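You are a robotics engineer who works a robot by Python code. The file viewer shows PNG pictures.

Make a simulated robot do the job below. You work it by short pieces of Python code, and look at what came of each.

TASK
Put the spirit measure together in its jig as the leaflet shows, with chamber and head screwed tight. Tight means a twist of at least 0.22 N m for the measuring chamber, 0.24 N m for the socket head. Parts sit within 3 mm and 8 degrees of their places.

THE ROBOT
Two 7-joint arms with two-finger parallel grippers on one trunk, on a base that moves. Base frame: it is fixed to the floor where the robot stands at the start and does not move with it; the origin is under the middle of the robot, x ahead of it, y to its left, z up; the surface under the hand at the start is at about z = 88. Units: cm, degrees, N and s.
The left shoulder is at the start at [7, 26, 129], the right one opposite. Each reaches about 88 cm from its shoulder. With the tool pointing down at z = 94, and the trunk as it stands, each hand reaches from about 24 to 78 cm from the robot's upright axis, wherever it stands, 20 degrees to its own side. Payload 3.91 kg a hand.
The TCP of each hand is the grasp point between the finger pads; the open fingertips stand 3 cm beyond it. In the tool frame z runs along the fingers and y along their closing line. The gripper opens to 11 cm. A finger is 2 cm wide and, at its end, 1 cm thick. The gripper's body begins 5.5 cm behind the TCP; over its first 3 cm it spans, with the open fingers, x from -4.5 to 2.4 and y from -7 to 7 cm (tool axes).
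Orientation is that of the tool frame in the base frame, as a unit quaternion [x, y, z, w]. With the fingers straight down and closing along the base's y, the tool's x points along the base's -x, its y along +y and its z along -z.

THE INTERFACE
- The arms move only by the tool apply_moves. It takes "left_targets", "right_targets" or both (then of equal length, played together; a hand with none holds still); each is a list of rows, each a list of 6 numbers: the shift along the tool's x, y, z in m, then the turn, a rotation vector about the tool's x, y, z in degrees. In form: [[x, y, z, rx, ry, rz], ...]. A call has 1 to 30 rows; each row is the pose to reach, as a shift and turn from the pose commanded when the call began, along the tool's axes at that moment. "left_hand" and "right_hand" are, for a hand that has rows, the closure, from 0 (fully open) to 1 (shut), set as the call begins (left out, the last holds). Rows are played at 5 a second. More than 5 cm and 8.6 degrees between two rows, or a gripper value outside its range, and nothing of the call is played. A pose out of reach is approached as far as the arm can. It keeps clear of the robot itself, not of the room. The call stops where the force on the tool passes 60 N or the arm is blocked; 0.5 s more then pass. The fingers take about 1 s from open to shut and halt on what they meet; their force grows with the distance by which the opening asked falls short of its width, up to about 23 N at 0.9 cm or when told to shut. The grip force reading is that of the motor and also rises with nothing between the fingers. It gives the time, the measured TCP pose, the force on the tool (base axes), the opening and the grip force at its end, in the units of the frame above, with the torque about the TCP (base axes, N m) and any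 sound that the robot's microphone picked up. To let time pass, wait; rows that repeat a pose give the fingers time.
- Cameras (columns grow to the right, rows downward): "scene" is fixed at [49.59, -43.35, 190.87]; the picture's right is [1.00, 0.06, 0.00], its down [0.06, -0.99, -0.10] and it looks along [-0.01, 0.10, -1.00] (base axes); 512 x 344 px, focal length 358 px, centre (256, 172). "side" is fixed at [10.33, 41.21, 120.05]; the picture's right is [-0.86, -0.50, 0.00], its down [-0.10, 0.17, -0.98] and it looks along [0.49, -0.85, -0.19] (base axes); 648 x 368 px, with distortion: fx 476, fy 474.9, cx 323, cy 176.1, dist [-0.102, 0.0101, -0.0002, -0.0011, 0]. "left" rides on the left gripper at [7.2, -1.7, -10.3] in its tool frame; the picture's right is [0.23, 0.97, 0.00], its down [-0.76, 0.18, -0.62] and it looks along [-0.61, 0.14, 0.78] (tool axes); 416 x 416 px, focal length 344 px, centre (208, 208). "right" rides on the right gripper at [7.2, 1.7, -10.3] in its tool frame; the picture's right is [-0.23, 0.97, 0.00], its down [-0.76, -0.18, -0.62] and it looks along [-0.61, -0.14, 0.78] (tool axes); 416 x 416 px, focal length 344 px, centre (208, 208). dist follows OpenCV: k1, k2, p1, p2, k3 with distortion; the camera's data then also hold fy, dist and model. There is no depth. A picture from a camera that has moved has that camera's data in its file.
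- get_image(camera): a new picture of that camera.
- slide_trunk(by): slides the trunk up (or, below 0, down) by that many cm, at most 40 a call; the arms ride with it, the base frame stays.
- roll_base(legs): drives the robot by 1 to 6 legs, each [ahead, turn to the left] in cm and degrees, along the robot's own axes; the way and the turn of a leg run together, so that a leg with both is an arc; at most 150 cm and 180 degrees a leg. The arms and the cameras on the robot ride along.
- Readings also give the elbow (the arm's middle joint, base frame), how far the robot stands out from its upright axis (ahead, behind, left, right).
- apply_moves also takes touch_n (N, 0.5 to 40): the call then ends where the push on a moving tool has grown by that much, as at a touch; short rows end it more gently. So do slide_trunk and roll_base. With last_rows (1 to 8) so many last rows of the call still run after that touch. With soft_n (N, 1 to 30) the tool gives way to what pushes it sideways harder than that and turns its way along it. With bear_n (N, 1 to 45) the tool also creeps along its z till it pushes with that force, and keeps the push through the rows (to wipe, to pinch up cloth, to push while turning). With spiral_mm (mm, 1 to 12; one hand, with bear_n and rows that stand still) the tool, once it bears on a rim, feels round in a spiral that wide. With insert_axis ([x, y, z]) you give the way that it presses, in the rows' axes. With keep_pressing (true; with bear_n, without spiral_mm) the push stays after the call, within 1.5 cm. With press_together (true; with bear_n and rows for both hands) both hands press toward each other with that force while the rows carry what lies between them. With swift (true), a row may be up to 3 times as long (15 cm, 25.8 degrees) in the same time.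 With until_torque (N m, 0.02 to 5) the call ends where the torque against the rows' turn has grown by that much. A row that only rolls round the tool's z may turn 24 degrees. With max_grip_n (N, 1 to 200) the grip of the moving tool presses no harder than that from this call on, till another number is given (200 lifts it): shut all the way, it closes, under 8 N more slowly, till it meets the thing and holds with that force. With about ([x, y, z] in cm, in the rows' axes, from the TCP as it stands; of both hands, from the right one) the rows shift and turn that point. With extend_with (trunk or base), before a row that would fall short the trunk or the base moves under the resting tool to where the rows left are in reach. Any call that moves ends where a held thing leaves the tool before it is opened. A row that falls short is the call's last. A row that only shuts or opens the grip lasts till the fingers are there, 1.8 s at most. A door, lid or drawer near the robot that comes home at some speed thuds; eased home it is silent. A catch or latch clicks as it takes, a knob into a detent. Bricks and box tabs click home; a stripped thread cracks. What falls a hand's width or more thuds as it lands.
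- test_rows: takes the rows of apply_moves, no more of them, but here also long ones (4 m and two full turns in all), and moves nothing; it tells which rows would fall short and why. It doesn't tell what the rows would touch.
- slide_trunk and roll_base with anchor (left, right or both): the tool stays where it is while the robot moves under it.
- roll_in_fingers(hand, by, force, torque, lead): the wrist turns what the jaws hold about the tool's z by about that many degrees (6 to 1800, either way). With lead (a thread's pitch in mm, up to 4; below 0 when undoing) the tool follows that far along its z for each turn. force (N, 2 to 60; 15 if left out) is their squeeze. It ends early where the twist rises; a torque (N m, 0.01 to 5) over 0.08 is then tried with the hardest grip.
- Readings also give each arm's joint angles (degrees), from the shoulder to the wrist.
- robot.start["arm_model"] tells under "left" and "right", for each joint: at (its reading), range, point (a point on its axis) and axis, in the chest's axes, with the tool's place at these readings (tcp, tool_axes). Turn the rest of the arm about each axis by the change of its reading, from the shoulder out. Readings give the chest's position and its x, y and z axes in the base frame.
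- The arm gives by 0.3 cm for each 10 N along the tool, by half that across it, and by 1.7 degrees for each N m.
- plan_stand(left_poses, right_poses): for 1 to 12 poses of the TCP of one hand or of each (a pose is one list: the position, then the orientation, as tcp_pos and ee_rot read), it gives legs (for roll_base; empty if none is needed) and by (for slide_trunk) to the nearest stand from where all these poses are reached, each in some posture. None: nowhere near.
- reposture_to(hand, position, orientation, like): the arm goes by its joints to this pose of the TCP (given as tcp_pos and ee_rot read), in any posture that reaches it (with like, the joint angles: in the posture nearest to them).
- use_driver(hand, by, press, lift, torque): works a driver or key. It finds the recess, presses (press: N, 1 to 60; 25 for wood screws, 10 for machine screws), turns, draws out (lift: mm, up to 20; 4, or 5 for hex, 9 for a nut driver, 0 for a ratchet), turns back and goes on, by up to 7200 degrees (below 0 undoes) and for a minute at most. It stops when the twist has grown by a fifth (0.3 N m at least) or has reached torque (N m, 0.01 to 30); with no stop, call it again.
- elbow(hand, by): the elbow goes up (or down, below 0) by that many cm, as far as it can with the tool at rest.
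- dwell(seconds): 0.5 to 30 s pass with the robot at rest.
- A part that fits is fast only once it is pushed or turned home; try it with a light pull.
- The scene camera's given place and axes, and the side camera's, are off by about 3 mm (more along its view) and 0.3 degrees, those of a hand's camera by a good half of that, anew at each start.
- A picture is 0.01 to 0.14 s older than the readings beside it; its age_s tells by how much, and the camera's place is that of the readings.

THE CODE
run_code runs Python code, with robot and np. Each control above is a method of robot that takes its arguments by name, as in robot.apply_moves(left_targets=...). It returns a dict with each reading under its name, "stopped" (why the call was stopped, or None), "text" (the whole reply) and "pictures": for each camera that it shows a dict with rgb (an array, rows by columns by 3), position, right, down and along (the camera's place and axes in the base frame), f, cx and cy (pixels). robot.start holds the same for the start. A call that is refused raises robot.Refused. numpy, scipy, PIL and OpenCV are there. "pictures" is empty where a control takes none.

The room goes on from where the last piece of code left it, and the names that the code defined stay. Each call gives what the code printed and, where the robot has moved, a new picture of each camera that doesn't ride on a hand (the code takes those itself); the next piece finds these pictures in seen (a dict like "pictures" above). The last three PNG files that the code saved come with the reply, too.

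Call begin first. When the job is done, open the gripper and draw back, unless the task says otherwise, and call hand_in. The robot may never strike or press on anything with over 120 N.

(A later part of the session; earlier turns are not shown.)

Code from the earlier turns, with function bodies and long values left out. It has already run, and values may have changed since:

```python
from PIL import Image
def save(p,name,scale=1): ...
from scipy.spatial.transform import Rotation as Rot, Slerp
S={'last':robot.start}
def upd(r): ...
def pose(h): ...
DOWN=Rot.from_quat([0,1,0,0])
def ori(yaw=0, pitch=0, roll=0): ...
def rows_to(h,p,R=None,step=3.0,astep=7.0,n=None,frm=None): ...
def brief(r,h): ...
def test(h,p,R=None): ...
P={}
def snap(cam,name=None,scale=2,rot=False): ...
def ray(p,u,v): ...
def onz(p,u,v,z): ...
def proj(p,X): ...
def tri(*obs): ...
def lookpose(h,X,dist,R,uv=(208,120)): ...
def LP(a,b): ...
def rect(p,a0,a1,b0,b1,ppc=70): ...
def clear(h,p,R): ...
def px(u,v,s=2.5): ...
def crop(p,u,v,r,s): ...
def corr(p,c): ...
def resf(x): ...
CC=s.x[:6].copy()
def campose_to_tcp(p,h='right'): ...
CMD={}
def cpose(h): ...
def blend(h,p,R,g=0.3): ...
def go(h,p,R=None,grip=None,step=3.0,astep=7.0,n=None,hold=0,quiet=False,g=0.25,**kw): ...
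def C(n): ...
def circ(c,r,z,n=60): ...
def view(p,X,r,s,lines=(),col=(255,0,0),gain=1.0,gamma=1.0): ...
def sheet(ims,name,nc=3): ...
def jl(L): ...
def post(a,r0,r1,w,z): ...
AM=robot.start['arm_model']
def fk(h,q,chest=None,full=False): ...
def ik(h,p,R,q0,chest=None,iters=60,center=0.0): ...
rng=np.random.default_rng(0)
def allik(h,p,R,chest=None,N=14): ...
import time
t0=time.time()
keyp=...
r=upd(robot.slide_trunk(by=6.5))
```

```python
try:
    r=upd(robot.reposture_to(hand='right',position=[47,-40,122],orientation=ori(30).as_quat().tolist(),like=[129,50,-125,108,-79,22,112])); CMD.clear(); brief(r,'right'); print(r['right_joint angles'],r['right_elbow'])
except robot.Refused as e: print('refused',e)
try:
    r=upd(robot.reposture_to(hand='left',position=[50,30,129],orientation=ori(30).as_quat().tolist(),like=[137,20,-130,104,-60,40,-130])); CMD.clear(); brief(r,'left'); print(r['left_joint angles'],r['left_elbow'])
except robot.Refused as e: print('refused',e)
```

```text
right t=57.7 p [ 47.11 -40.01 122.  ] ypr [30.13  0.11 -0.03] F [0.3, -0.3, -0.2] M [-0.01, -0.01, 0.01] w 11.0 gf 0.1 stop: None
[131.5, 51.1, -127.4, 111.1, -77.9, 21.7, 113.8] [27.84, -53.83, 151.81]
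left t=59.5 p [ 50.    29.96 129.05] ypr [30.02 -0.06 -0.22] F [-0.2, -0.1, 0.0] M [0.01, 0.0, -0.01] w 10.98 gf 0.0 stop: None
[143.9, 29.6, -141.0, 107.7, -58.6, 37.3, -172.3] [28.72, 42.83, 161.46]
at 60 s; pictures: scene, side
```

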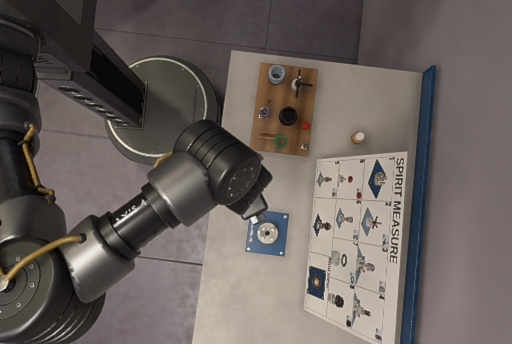

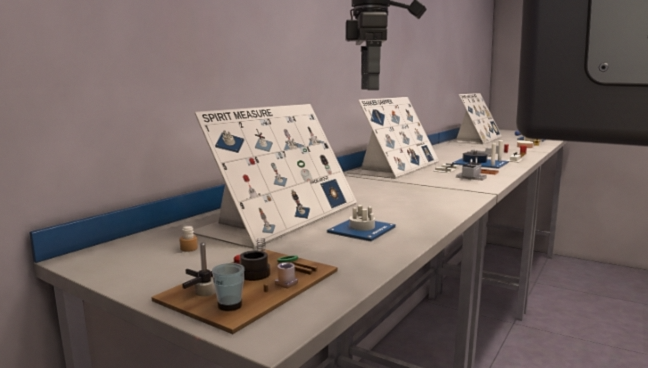

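```python
def jq(h='right'): print('   q',S['last'][h+'_joint angles'],'chest z',S['last']['chest position'][2])
for nm,X,yaw,pit,dist in [('t1',[57,-21,90],20,0,27),('t2',[56,-9,91],20,0,28),('t3',[56,-9,91],90,0,28)]:
    R=ori(yaw,pit); t=lookpose('right',X,dist,R,uv=(208,130))
    go('right',t,R,hold=2,astep=8); jq()
    snap('right',nm,3)
    Image.open(nm+'.png').crop((0,0,1248,850)).save(nm+'.png')
```

```text
right t=62.0 p [ 52.65 -21.5  104.05] ypr [19.81 -0.23  0.04] F [-0.1, 0.1, -0.3] M [0.03, -0.01, 0.0] w 11.0 gf 0.0 stop: None
    right joints allow a turn about the tool's z of: [30.0, -320.0]
   q [101.7, 24.9, -122.2, 99.7, -61.7, 6.2, 143.5] chest z 135.9
right t=63.9 p [ 51.28  -9.67 105.83] ypr [19.81 -0.23  0.04] F [-0.2, 0.2, 0.6] M [0.0, -0.02, -0.01] w 11.0 gf 0.1 stop: None
    right joints allow a turn about the tool's z of: [20.0, -340.0]
   q [101.8, 10.2, -116.9, 97.3, -64.1, 8.8, 156.4] chest z 135.81
right t=66.1 p [ 54.96 -13.68 105.99] ypr [90.16 -0.08  0.24] F [0.2, 0.5, -0.2] M [0.0, -0.01, 0.01] w 11.0 gf 0.1 stop: None
    right joints allow a turn about the tool's z of: [100.0, -260.0]
   q [106.1, 11.6, -126.7, 92.4, -56.1, 14.6, 79.8] chest z 135.64
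at 66 s; pictures: scene, side, t1.png, t2.png, t3.png
```

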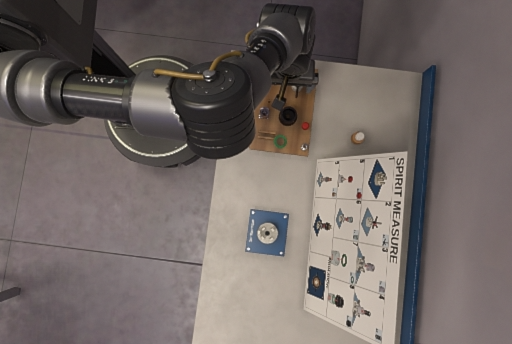

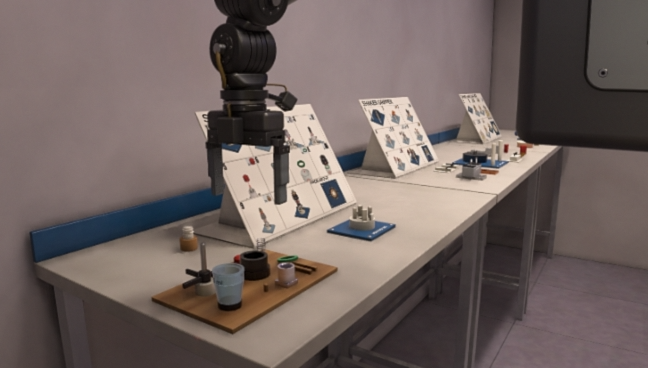

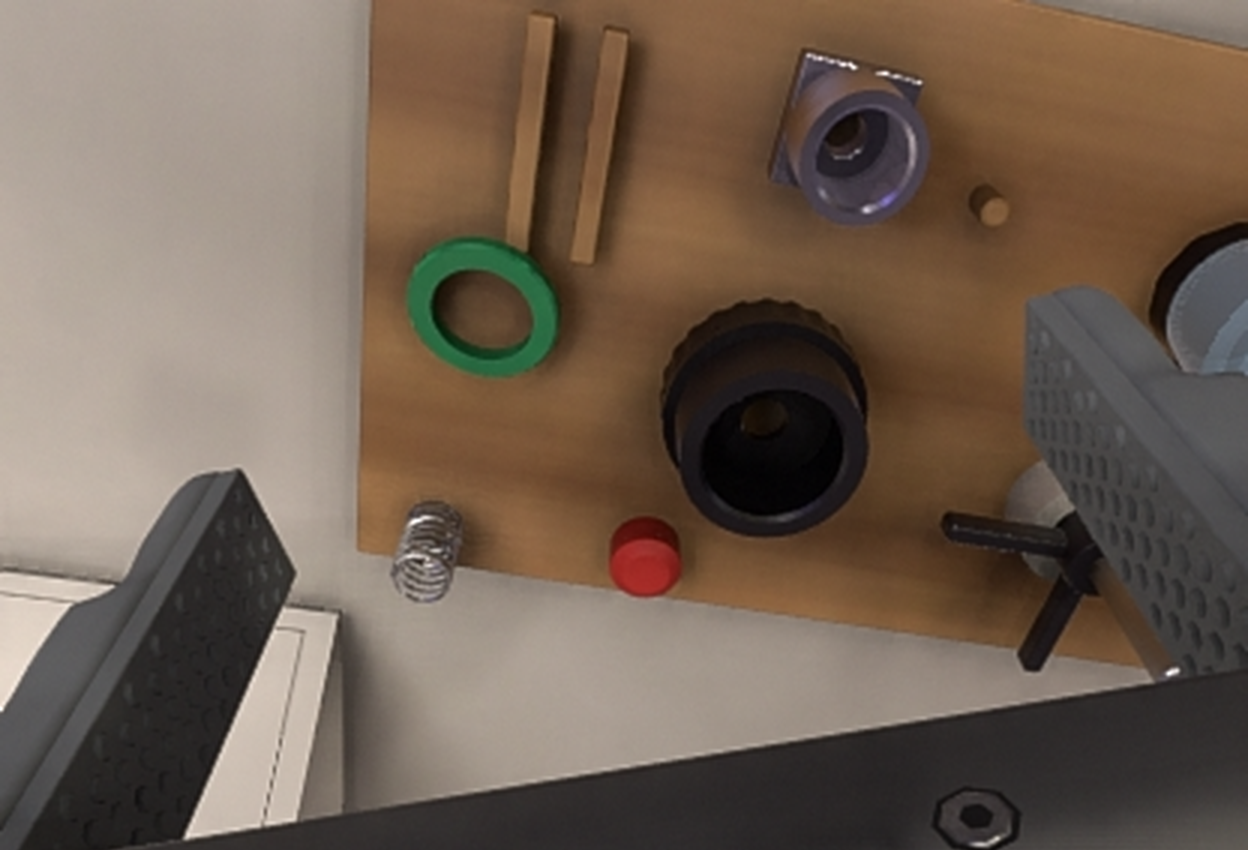

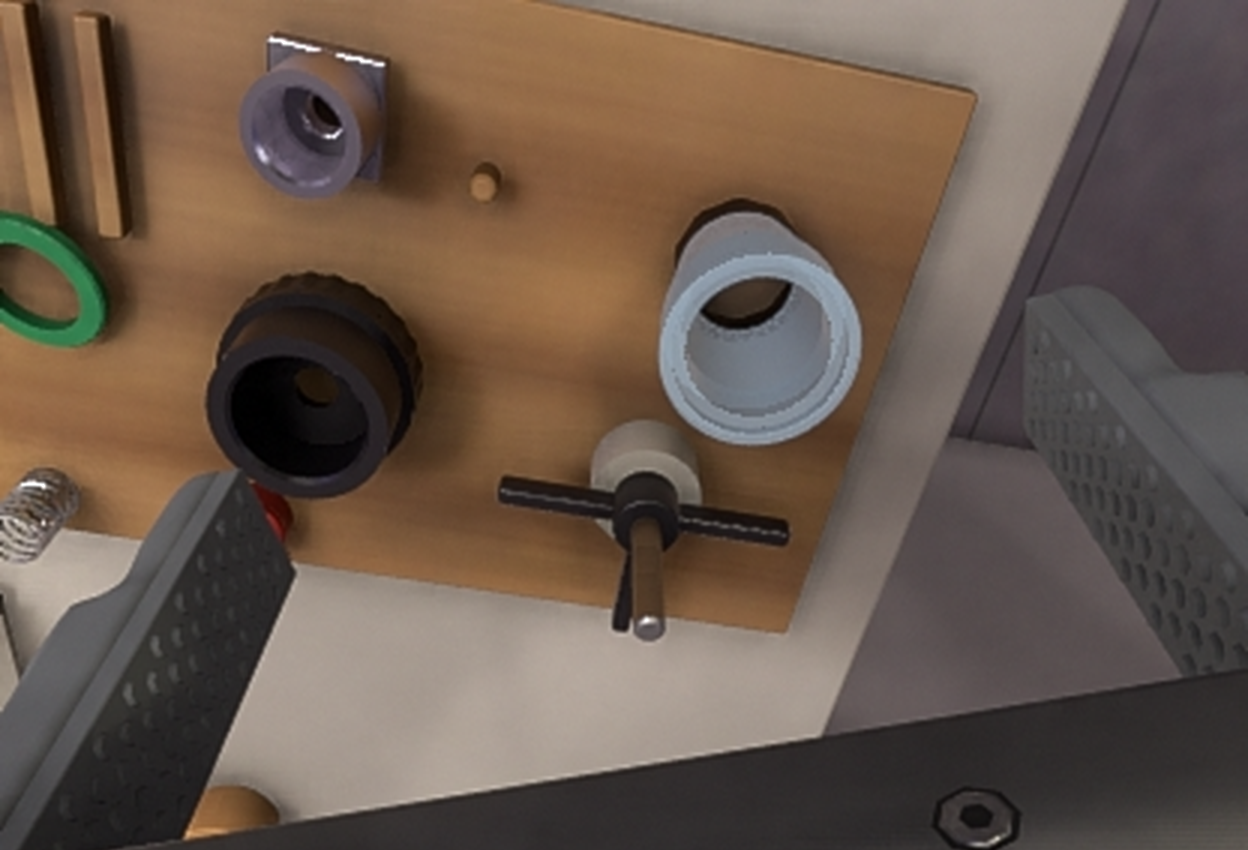

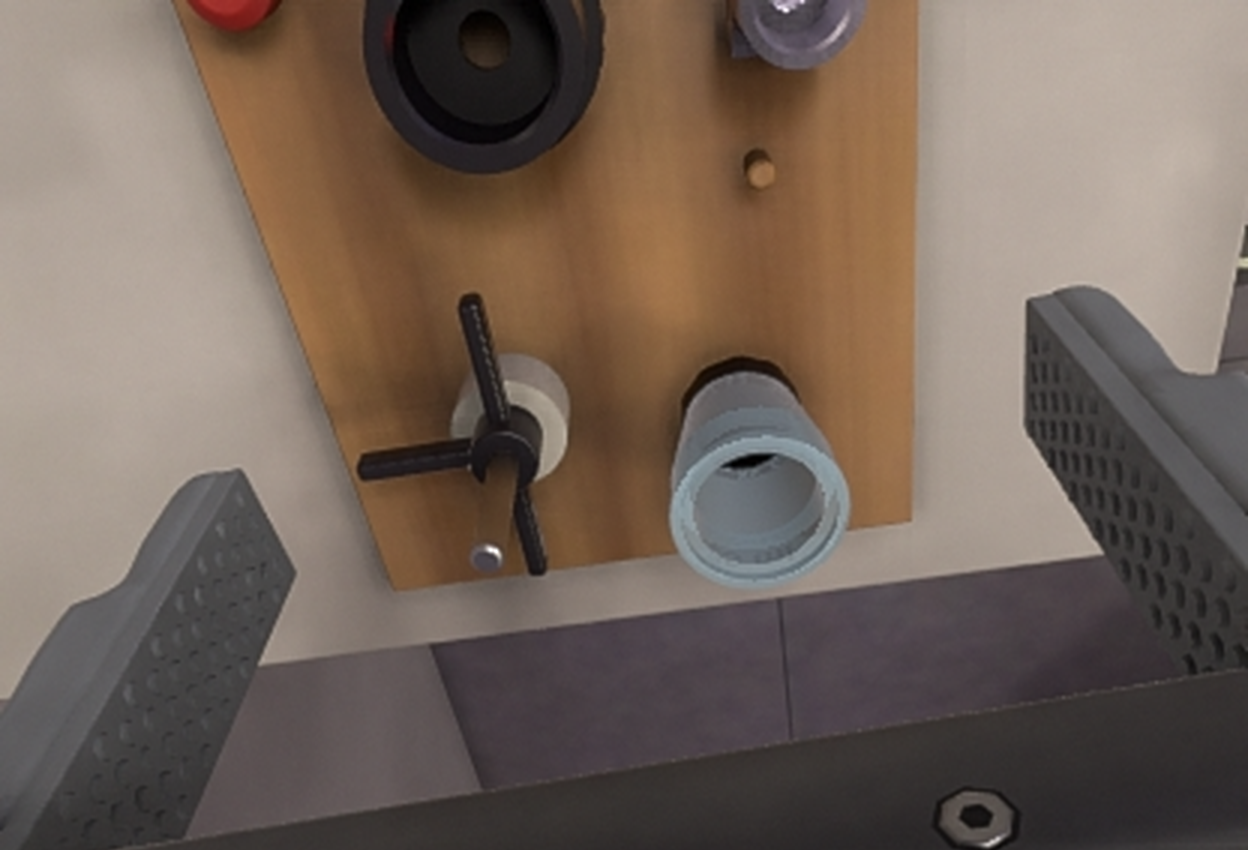

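```python
for nm,X,yaw,pit,dist in [('t4',[56,-9,92],170,0,27),('t5',[57,-21,90],180,0,27),('t6',[57,-21,90],90,0,27)]:
    R=ori(yaw,pit); t=lookpose('right',X,dist,R,uv=(208,130))
    go('right',t,R,hold=2,astep=8); jq()
    snap('right',nm,3)
    Image.open(nm+'.png').crop((0,0,1248,850)).save(nm+'.png')
```

```text
right t=68.6 p [ 59.95 -10.62 106.07] ypr [170.02   0.11   0.01] F [-0.1, -0.9, 0.6] M [0.03, -0.02, 0.01] w 11.0 gf 0.0 stop: None
    right joints allow a turn about the tool's z of: [190.0, -170.0]
   q [103.2, 4.2, -127.4, 75.2, -57.5, 21.7, -7.2] chest z 136.0
right t=70.3 p [ 61.16 -21.79 104.01] ypr [179.66  -0.     0.  ] F [0.5, 0.4, 0.2] M [0.01, 0.02, 0.01] w 11.0 gf 0.1 stop: None
    right joints allow a turn about the tool's z of: [210.0, -150.0]
   q [100.6, 17.2, -127.2, 76.3, -58.8, 17.6, -28.9] chest z 136.04
right t=73.2 p [ 55.97 -25.39 104.1 ] ypr [89.84 -0.08 -0.08] F [0.2, 0.3, 0.3] M [0.0, 0.0, 0.0] w 11.0 gf 0.0 stop: None
    right joints allow a turn about the tool's z of: [110.0, -240.0]
   q [96.2, 29.4, -112.8, 90.2, -70.3, 5.3, 60.7] chest z 135.69
at 73 s; pictures: scene, side, t4.png, t5.png, t6.png
```

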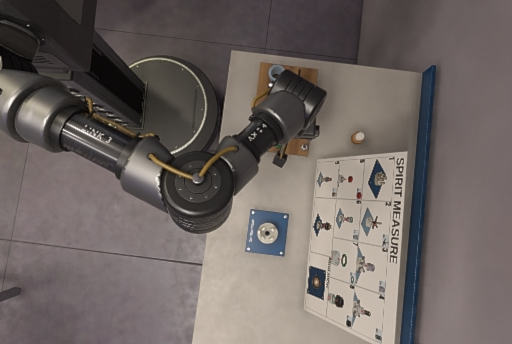

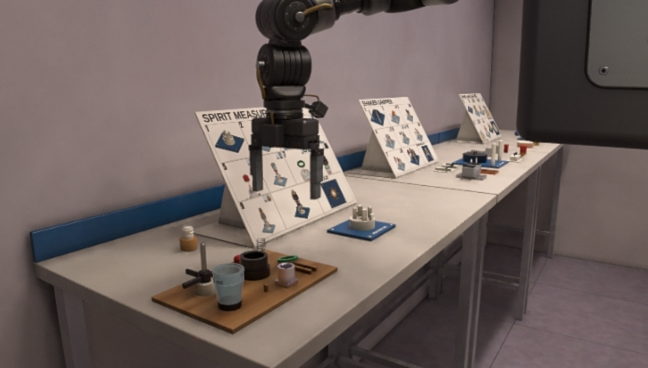

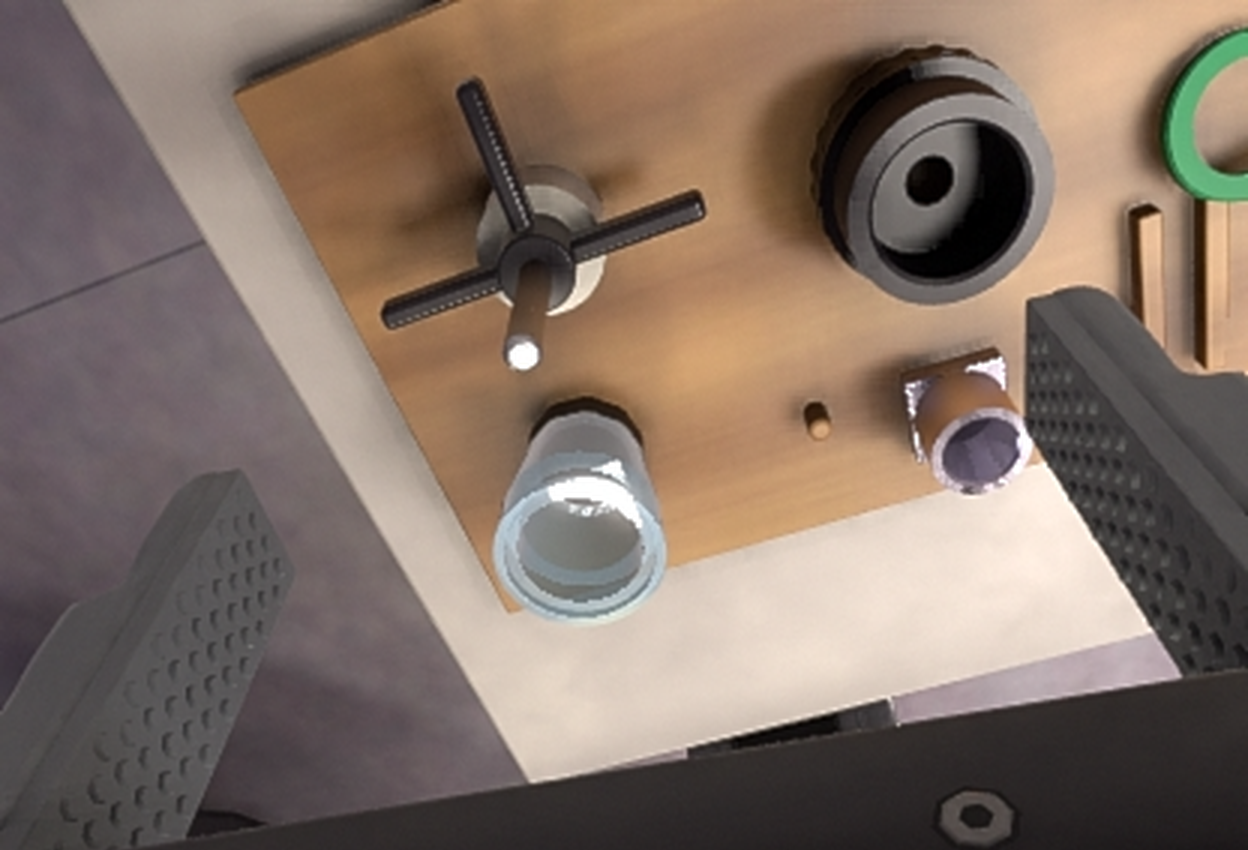

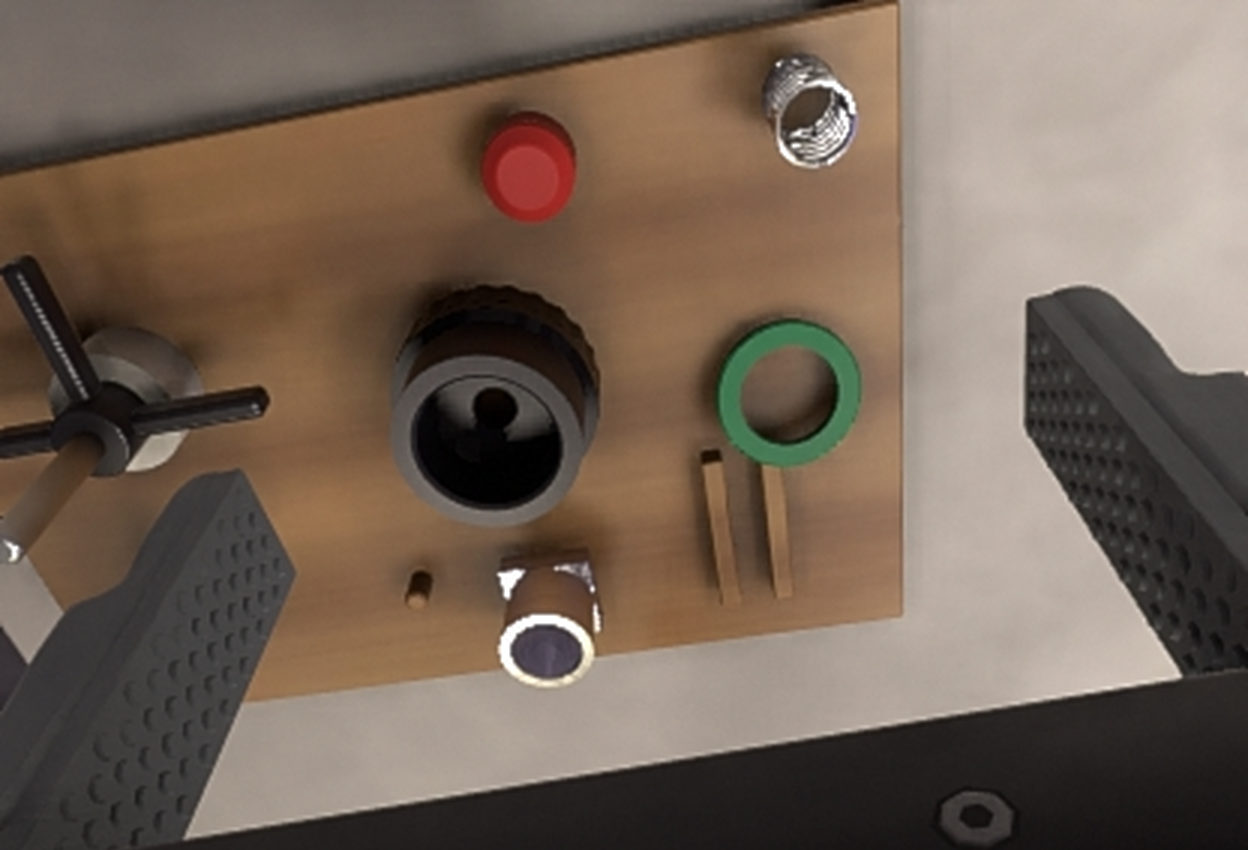

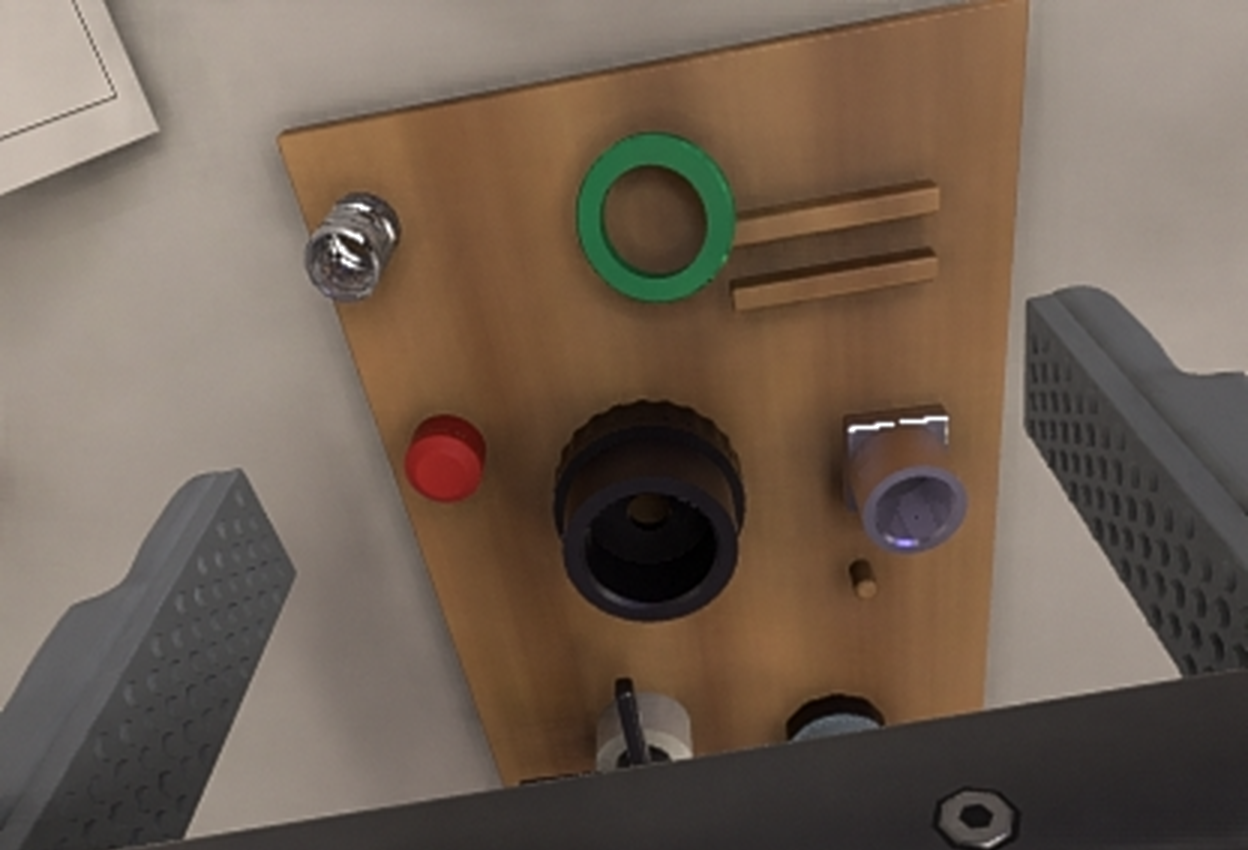

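```python
def T(obs,s=3): 
    X,res=tri(*[(C(n),*px(u,v,s)) for n,u,v in obs]); return X,np.round(np.abs(res).max(),1)
D={'rodtop':[('t2',649,628),('t3',486,557),('t4',522,354),('t5',9,549)],
'arm-y':[('t1',948,523),('t2',503,489),('t3',470,303),('t4',700,207),('t5',262,403)],
'arm+y':[('t2',787,536),('t3',540,570),('t4',387,320)],
'arm+x':[('t1',1030,665),('t2',620,628),('t3',362,470),('t4',468,88),('t5',18,265)],
'hub':[('t2',646,523),('t3',503,460),('t4',535,272),('t5',92,440)],
'chamber':[('t2',760,348),('t3',760,511),('t4',580,548)],
'head':[('t1',773,453),('t2',297,415),('t4',948,198),('t5',488,440),('t6',650,548)],
'body':[('t1',863,156),('t2',301,133),('t4',980,450),('t5',547,650),('t6',914,508)],
'cap':[('t1',644,568),('t5',527,175),('t6',443,469)],
'spring':[('t1',421,573),('t5',820,125),('t6',343,264)],
'seal':[('t1',482,310),('t5',790,393),('t6',656,219)],
'tray1':[('t1',358,550),('t5',897,4),('t6',277,137)],'tray2':[('t2',785,632),('t3',395,590),('t4',235,95)],
'peg':[('t1',993,211),('t2',484,188),('t3',761,175),('t4',820,428),('t5',416,598),('t6',865,587)]}
G={}
for k,o in D.items(): G[k],e=T(o); print(k,G[k],e)
sdn=snap('side')
Image.fromarray(crop(sdn,245,275,75,10)[250:1350]).save('a.png')
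```

```text
rodtop [59.535 -8.226 96.546] 1.1
arm-y [ 59.229 -12.248  91.243] 1.0
arm+y [59.793 -4.074 91.311] 0.3
arm+x [63.619 -8.459 91.373] 1.5
hub [59.56  -8.171 91.89 ] 0.8
chamber [53.19  -6.453 93.992] 0.7
head [ 57.329 -17.517  91.924] 2.1
body [ 50.458 -16.995  91.718] 1.8
cap [ 62.486 -19.895  89.902] 0.7
spring [ 62.382 -26.143  91.387] 1.6
seal [ 55.544 -24.881  89.383] 1.0
tray1 [ 63.692 -28.424  88.662] 1.0
tray2 [65.392 -2.593 88.602] 0.6
peg [ 51.698 -13.184  89.725] 1.1
at 73 s; pictures: a.png
```

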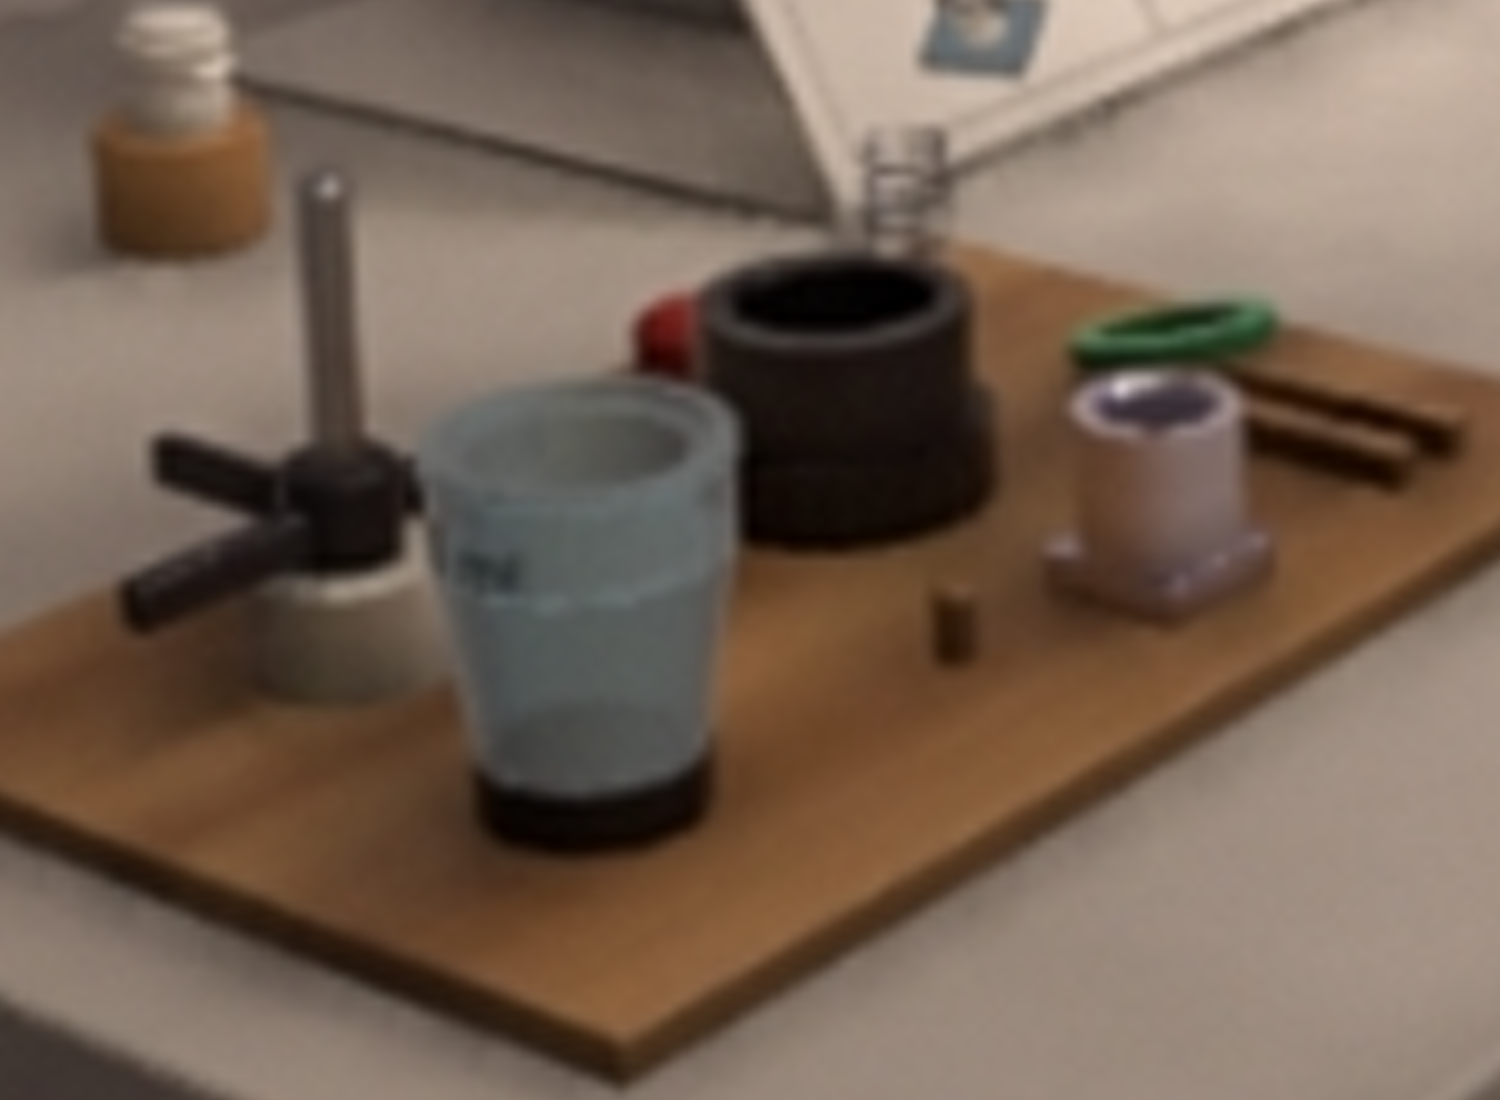

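```python
ST=np.array([59.54,-8.19])
def box(c,yaw,x0,x1,w,z):
    return Rot.from_euler('z',yaw,degrees=True).apply([[x0,-w,z],[x1,-w,z],[x1,w,z],[x0,w,z],[x0,-w,z]])+[c[0],c[1],0]
Ls=[circ(ST,0.35,96.5),circ(ST,0.35,91.9),circ(ST,0.8,91.9),circ(ST,0.8,90.5),circ(ST,1.4,90.1),circ(ST,1.4,88.6)]+[box(ST,a-3.9,0.8,4.2,0.25,91.5) for a in(0,90,270)]
sheet([view(C(n),[*ST,92.3],75,3.5,Ls,gamma=0.7) for n in['t2','t3','t4']],'a.png')
BD=G['body'][:2]; Lb=[circ(BD,1.2,91.7),circ(BD,0.85,91.7),box(BD,-3,-1.3,1.3,1.3,89.3),box(BD,-3,-1.3,1.3,1.3,88.6)]
CH=G['chamber'][:2]; Lc=[circ(CH,2.1,94),circ(CH,1.8,94),circ(CH,1.6,88.6),circ(CH,1.45,93.7)]
sheet([view(C(n),[*BD,90.5],44,6,Lb,gamma=0.8) for n in['t1','t2','t6']]+[view(C(n),[*CH,91.7],55,4.8,Lc,gamma=0.8) for n in['t2','t3','t4']],'b.png')
```

```text
at 73 s; pictures: a.png, b.png
```

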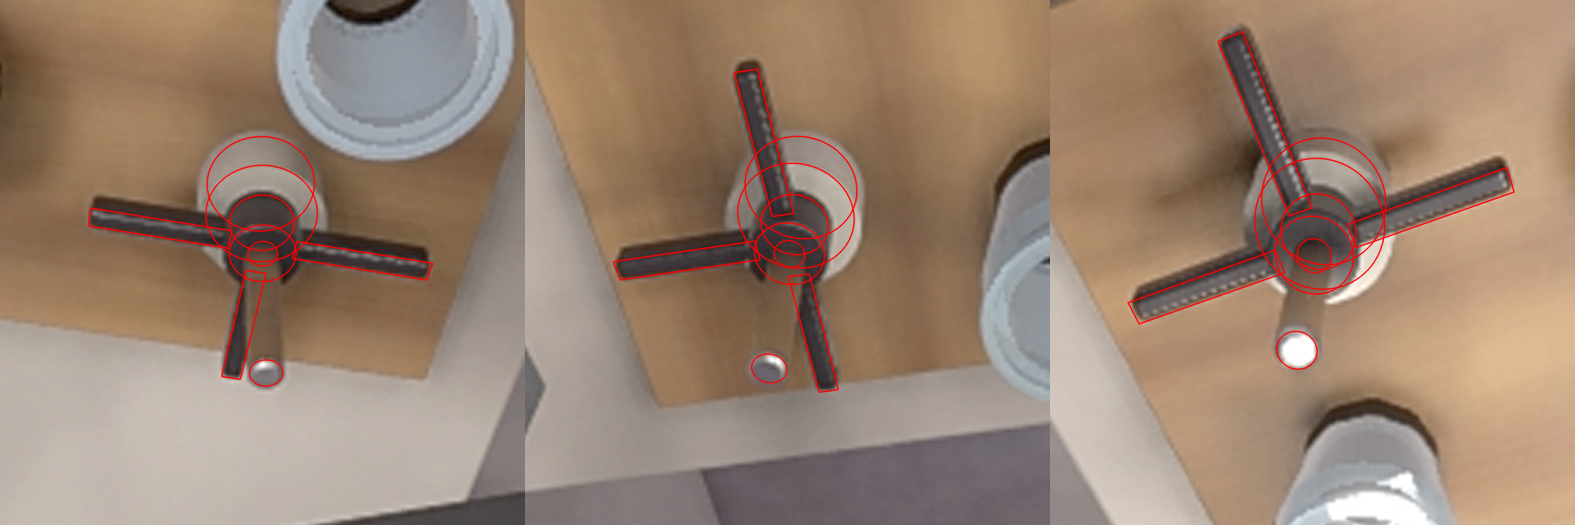

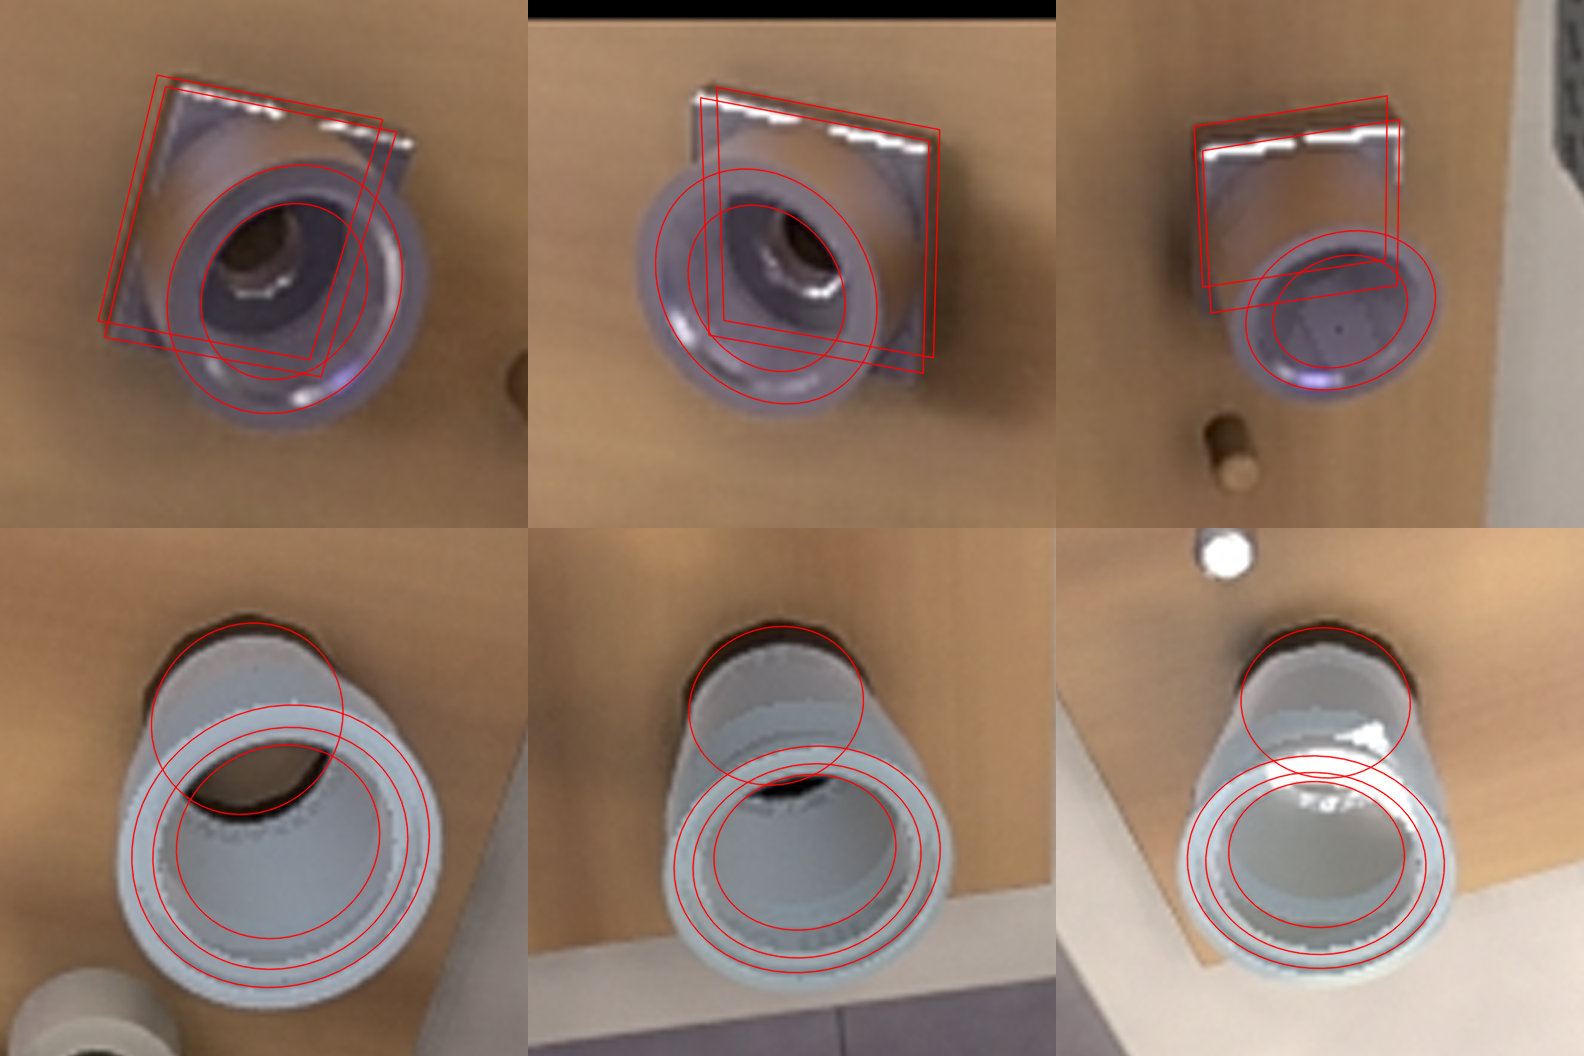

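```python
def W(w): return float(np.clip(1-w/11,0,1))
def hs(name,store=True):
    p=snap('right'); P[name]=p; return corr(p,CC)
R=ori(25)
go('right',[*ST,104],R,grip=W(3.5),hold=2,astep=8); jq()
a=hs('s0')
go('right',[*ST,97.0],R,step=1.5,hold=2,touch_n=4)
b=hs('s1')
def tcpmark():
    t,R=pose('right'); return [np.array([t+R.apply([0,0,3]),t])]
sheet([view(a,[*ST,95],110,3.5,Ls,gamma=0.8),view(b,[*ST,95],110,3.5,Ls+tcpmark(),gamma=0.8)],'a.png',2)
```

```text
right t=75.6 p [ 59.52  -8.27 104.1 ] ypr [25.07  0.16  0.2 ] F [-0.2, -0.3, -0.1] M [0.02, 0.03, 0.0] w 3.51 gf 0.1 stop: None
    right joints allow a turn about the tool's z of: [40.0, -320.0]
   q [94.0, 4.1, -111.9, 68.5, -70.9, 11.7, 130.6] chest z 135.81
right t=78.9 p [59.59 -8.28 97.04] ypr [25.07 -0.04  0.36] F [0.4, 0.4, -0.5] M [0.01, 0.0, 0.03] w 3.51 gf 0.0 stop: None
    right joints allow a turn about the tool's z of: [50.0, -320.0]
at 79 s; pictures: scene, side, a.png
```

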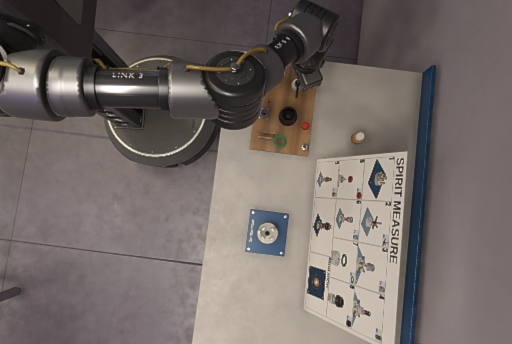

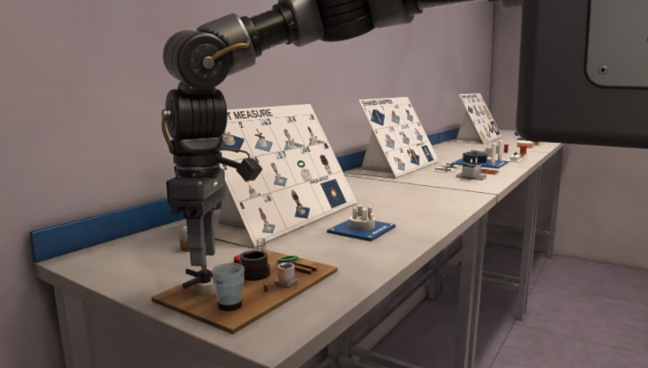

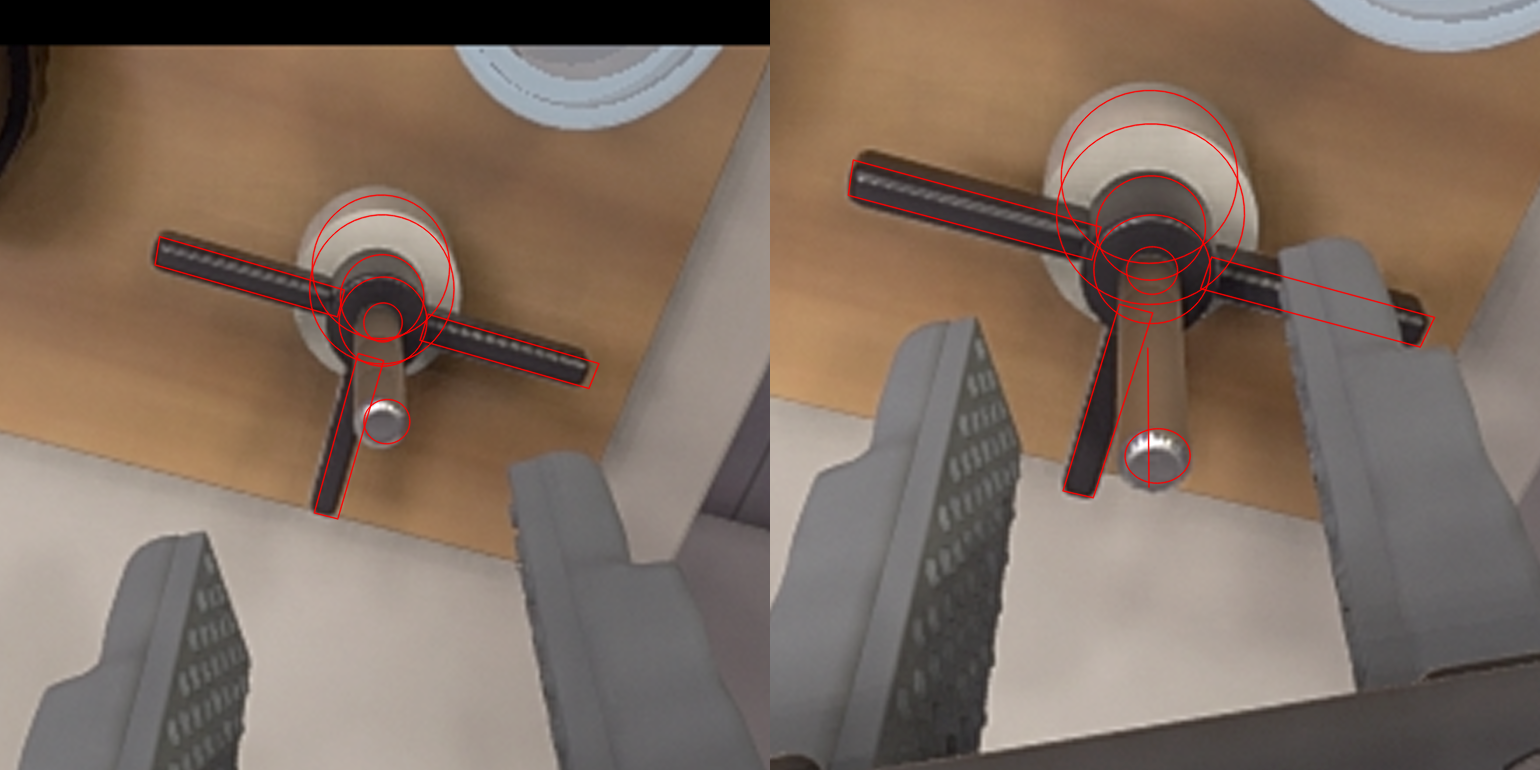

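```python
def toolcam():
    ps=[];Ms=[]
    for n,p in P.items():
        if 'tcp' not in p or n.startswith(('pan','leaf','L')): continue
        t,R=p['tcp']; q=corr(p,CC); ps.append(R.inv().apply(q['position']-t)); Ms.append(R.inv().as_matrix()@np.array([q['right'],q['down'],q['along']]).T)
    M=Rot.from_matrix(np.array(Ms)).mean().as_matrix()
    print(len(ps),np.mean(ps,0),np.std(ps,0))
    return dict(position=np.mean(ps,0),right=M[:,0],down=M[:,1],along=M[:,2],f=344.,cx=208.,cy=208.)
TC=toolcam()
def TF(n): q=dict(TC); q['rgb']=P[n]['rgb']; return q
def pads(w,z=3,hw=1.0): return [np.array([[-hw,s*w/2,0],[-hw,s*w/2,z],[hw,s*w/2,z],[hw,s*w/2,0]]) for s in(-1,1)]
def stay(h,grip,n=6,**kw):
    r=upd(robot.apply_moves(**{h+'_targets':[[0]*6]*n,h+'_hand':grip},**kw)); brief(r,h); return r
stay('right',1.0,max_grip_n=15)
hs('s2')
p0=cpose('right')[0]
go('right',p0+[0,0,5],step=1.0,hold=1)
hs('s3')
def tcirc(r,z,c=(0,0)): return circ(c,r,z)
Lt=[tcirc(0.4,0.45),tcirc(0.85,5.1),tcirc(0.85,6.6)]
sheet([view(TF('s1'),[0,0,3],100,2.6,pads(3.51)),view(TF('s2'),[0,0,3],100,2.6,Lt),view(TF('s3'),[0,0,3],100,2.6,Lt,gamma=0.8)],'a.png')
```

```text
16 [  7.124   1.563 -10.252] [0.112 0.107 0.08 ]
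right t=81.5 p [59.45 -8.15 96.9 ] ypr [25.07 -0.16 -0.2 ] F [0.0, 0.3, 0.7] M [-0.01, 0.04, 0.03] w 0.69 gf 18.3 stop: None
    right joints allow a turn about the tool's z of: [50.0, -320.0]
right t=83.1 p [ 59.46  -8.06 102.07] ypr [25.07 -0.16 -0.2 ] F [0.7, -0.1, -0.4] M [-0.02, 0.01, -0.03] w 0.69 gf 18.5 stop: None
    right joints allow a turn about the tool's z of: [50.0, -320.0]
at 83 s; pictures: scene, side, a.png
```

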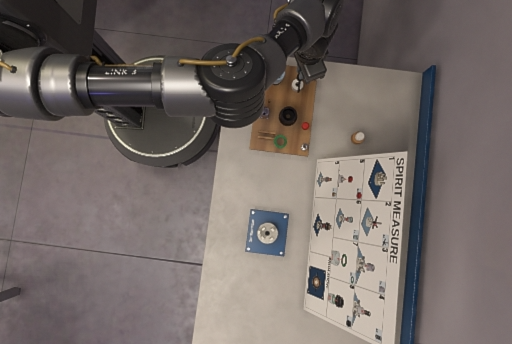

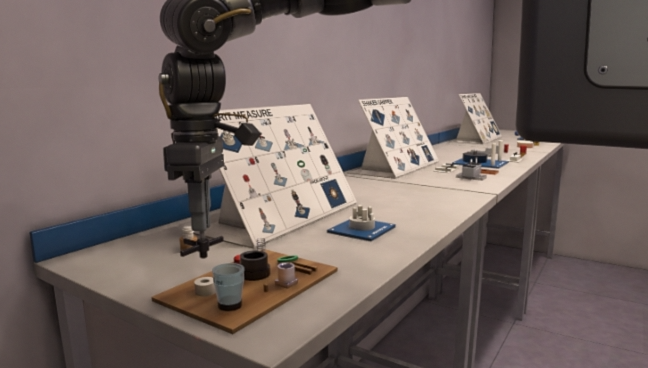

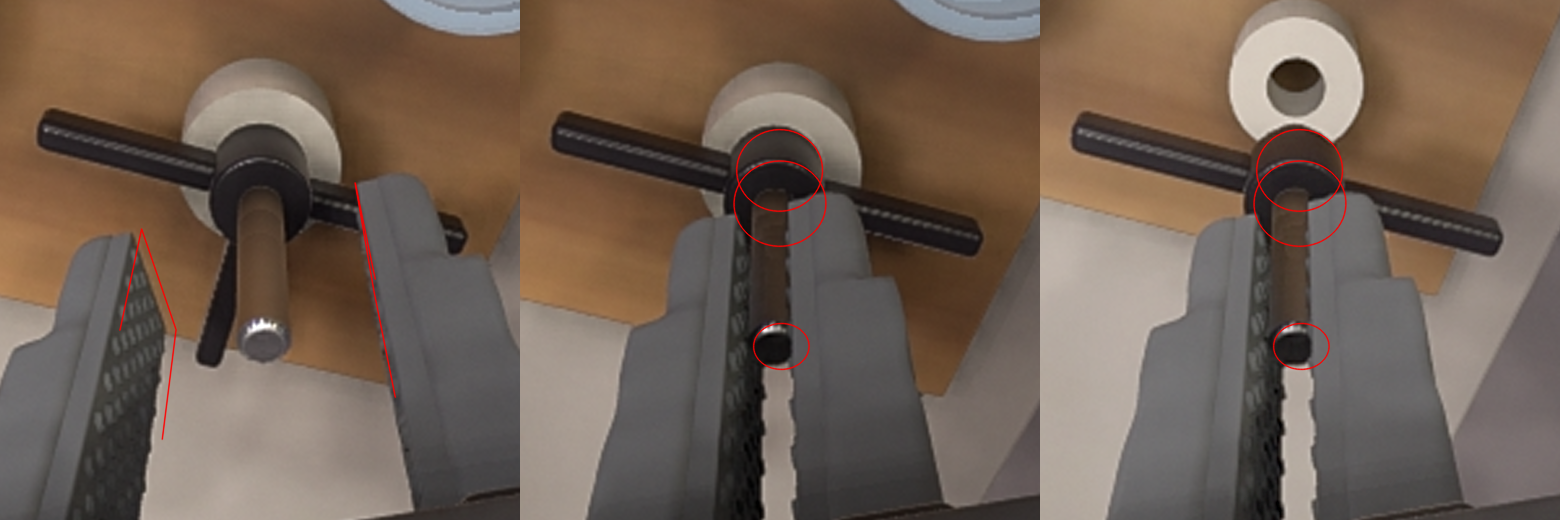

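```python
A=[];b=[]
for n,p in P.items():
    if 'tcp' not in p: continue
    t,R=p['tcp']; tc,Rc=campose_to_tcp(p)
    e=(R*DOWN.inv()).as_euler('ZYX',degrees=True)
    print(n,np.round(t),round(e[0]),np.round(tc-t,2),np.round((Rc*R.inv()).as_rotvec(degrees=True),2))
    A.append(np.hstack([np.eye(3),R.as_matrix()])); b.append(tc-t)
A=np.vstack(A); b=np.concatenate(b)
x=np.linalg.lstsq(A,b,rcond=None)[0]; print(x,np.std(A@x-b))
```

```text
leaf0 [ 53. -48. 116.] 5 [ 0.06 -0.32  0.16] [-0.06  0.02  0.04]
pan1 [ 72. -36. 114.] 3 [ 0.04 -0.19  0.04] [-0.03 -0.12  0.05]
pan2 [ 72. -46. 114.] 3 [ 0.17 -0.18  0.17] [-0.15  0.03 -0.03]
pan3 [ 71. -56. 114.] 3 [-0.04 -0.08  0.06] [ 0.04 -0.02 -0.02]
pan4 [ 71. -66. 113.] 3 [ 0.07 -0.06  0.07] [-0.09 -0.    0.01]
pan8 [ 66. -66. 106.] 3 [-0.01 -0.17  0.06] [-0.07 -0.08  0.01]
pan7 [ 67. -56. 106.] 3 [-0.1  -0.06  0.02] [0.1  0.02 0.08]
pan6 [ 67. -46. 106.] 3 [ 0.05 -0.13  0.08] [0.01 0.05 0.08]
pan5 [ 67. -35. 106.] 3 [-0.02 -0.13  0.11] [-0.05  0.11 -0.07]
pan9 [ 64. -36. 100.] 3 [-0.01 -0.01  0.28] [0.09 0.11 0.05]
pan10 [ 63. -48. 101.] 3 [-0.07 -0.12  0.04] [ 0.07  0.04 -0.05]
pan11 [ 63. -63. 100.] 3 [ 0.04 -0.09  0.12] [ 0.01 -0.1   0.11]
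j0 [ 51. -50. 101.] 0 [ 0.12 -0.23  0.14] [-0.07 -0.01  0.15]
j1 [ 53. -53. 100.] 90 [ 0.05 -0.24  0.08] [ 0.01 -0.16 -0.08]
j2 [ 55. -51. 101.] 180 [-0.04  0.01  0.08] [ 0.03  0.04 -0.17]
j3 [ 55. -57. 102.] 124 [ 0.09 -0.22 -0.02] [-0.08 -0.07  0.01]
j4 [ 53. -49. 104.] 45 [ 0.02 -0.25  0.17] [-0.19 -0.04 -0.05]
j5 [ 46. -50.  99.] 0 [-0.05 -0.3  -0.1 ] [-0.03 -0.04 -0.23]
j6 [ 49. -46. 107.] -35 [ 0.05 -0.14  0.12] [-0.11  0.08 -0.09]
t0 [ 48. -23. 111.] -3 [-0.16 -0.17  0.22] [-0.11 -0.01 -0.04]
t1 [ 53. -22. 104.] 20 [-0.06 -0.07  0.17] [-0.05  0.1  -0.01]
t2 [ 51. -10. 106.] 20 [-0.11 -0.1   0.28] [-0.04  0.01  0.07]
t3 [ 55. -14. 106.] 90 [ 0.05 -0.13  0.17] [ 0.02 -0.06  0.03]
t4 [ 60. -11. 106.] 170 [ 0.23 -0.11  0.14] [-0.02 -0.01  0.  ]
t5 [ 61. -22. 104.] 180 [ 0.13 -0.1   0.17] [0.11 0.08 0.01]
t6 [ 56. -25. 104.] 90 [ 0.16 -0.09  0.12] [ 0.   -0.1   0.03]
s0 [ 60.  -8. 104.] 25 [ 0.08 -0.21 -0.01] [-0.03  0.11 -0.11]
s1 [60. -8. 97.] 25 [ 0.02 -0.09  0.15] [-0.04 -0.06  0.17]
s2 [59. -8. 97.] 25 [ 0.02 -0.23  0.2 ] [-0.03 -0.03  0.06]
s3 [ 59.  -8. 102.] 25 [ 0.22 -0.3   0.11] [-0.05  0.01  0.06]
[ 0.057 -0.115  0.129  0.061 -0.036  0.001] 0.08007131885434857
at 83 s; pictures: none, as the robot has not moved
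```

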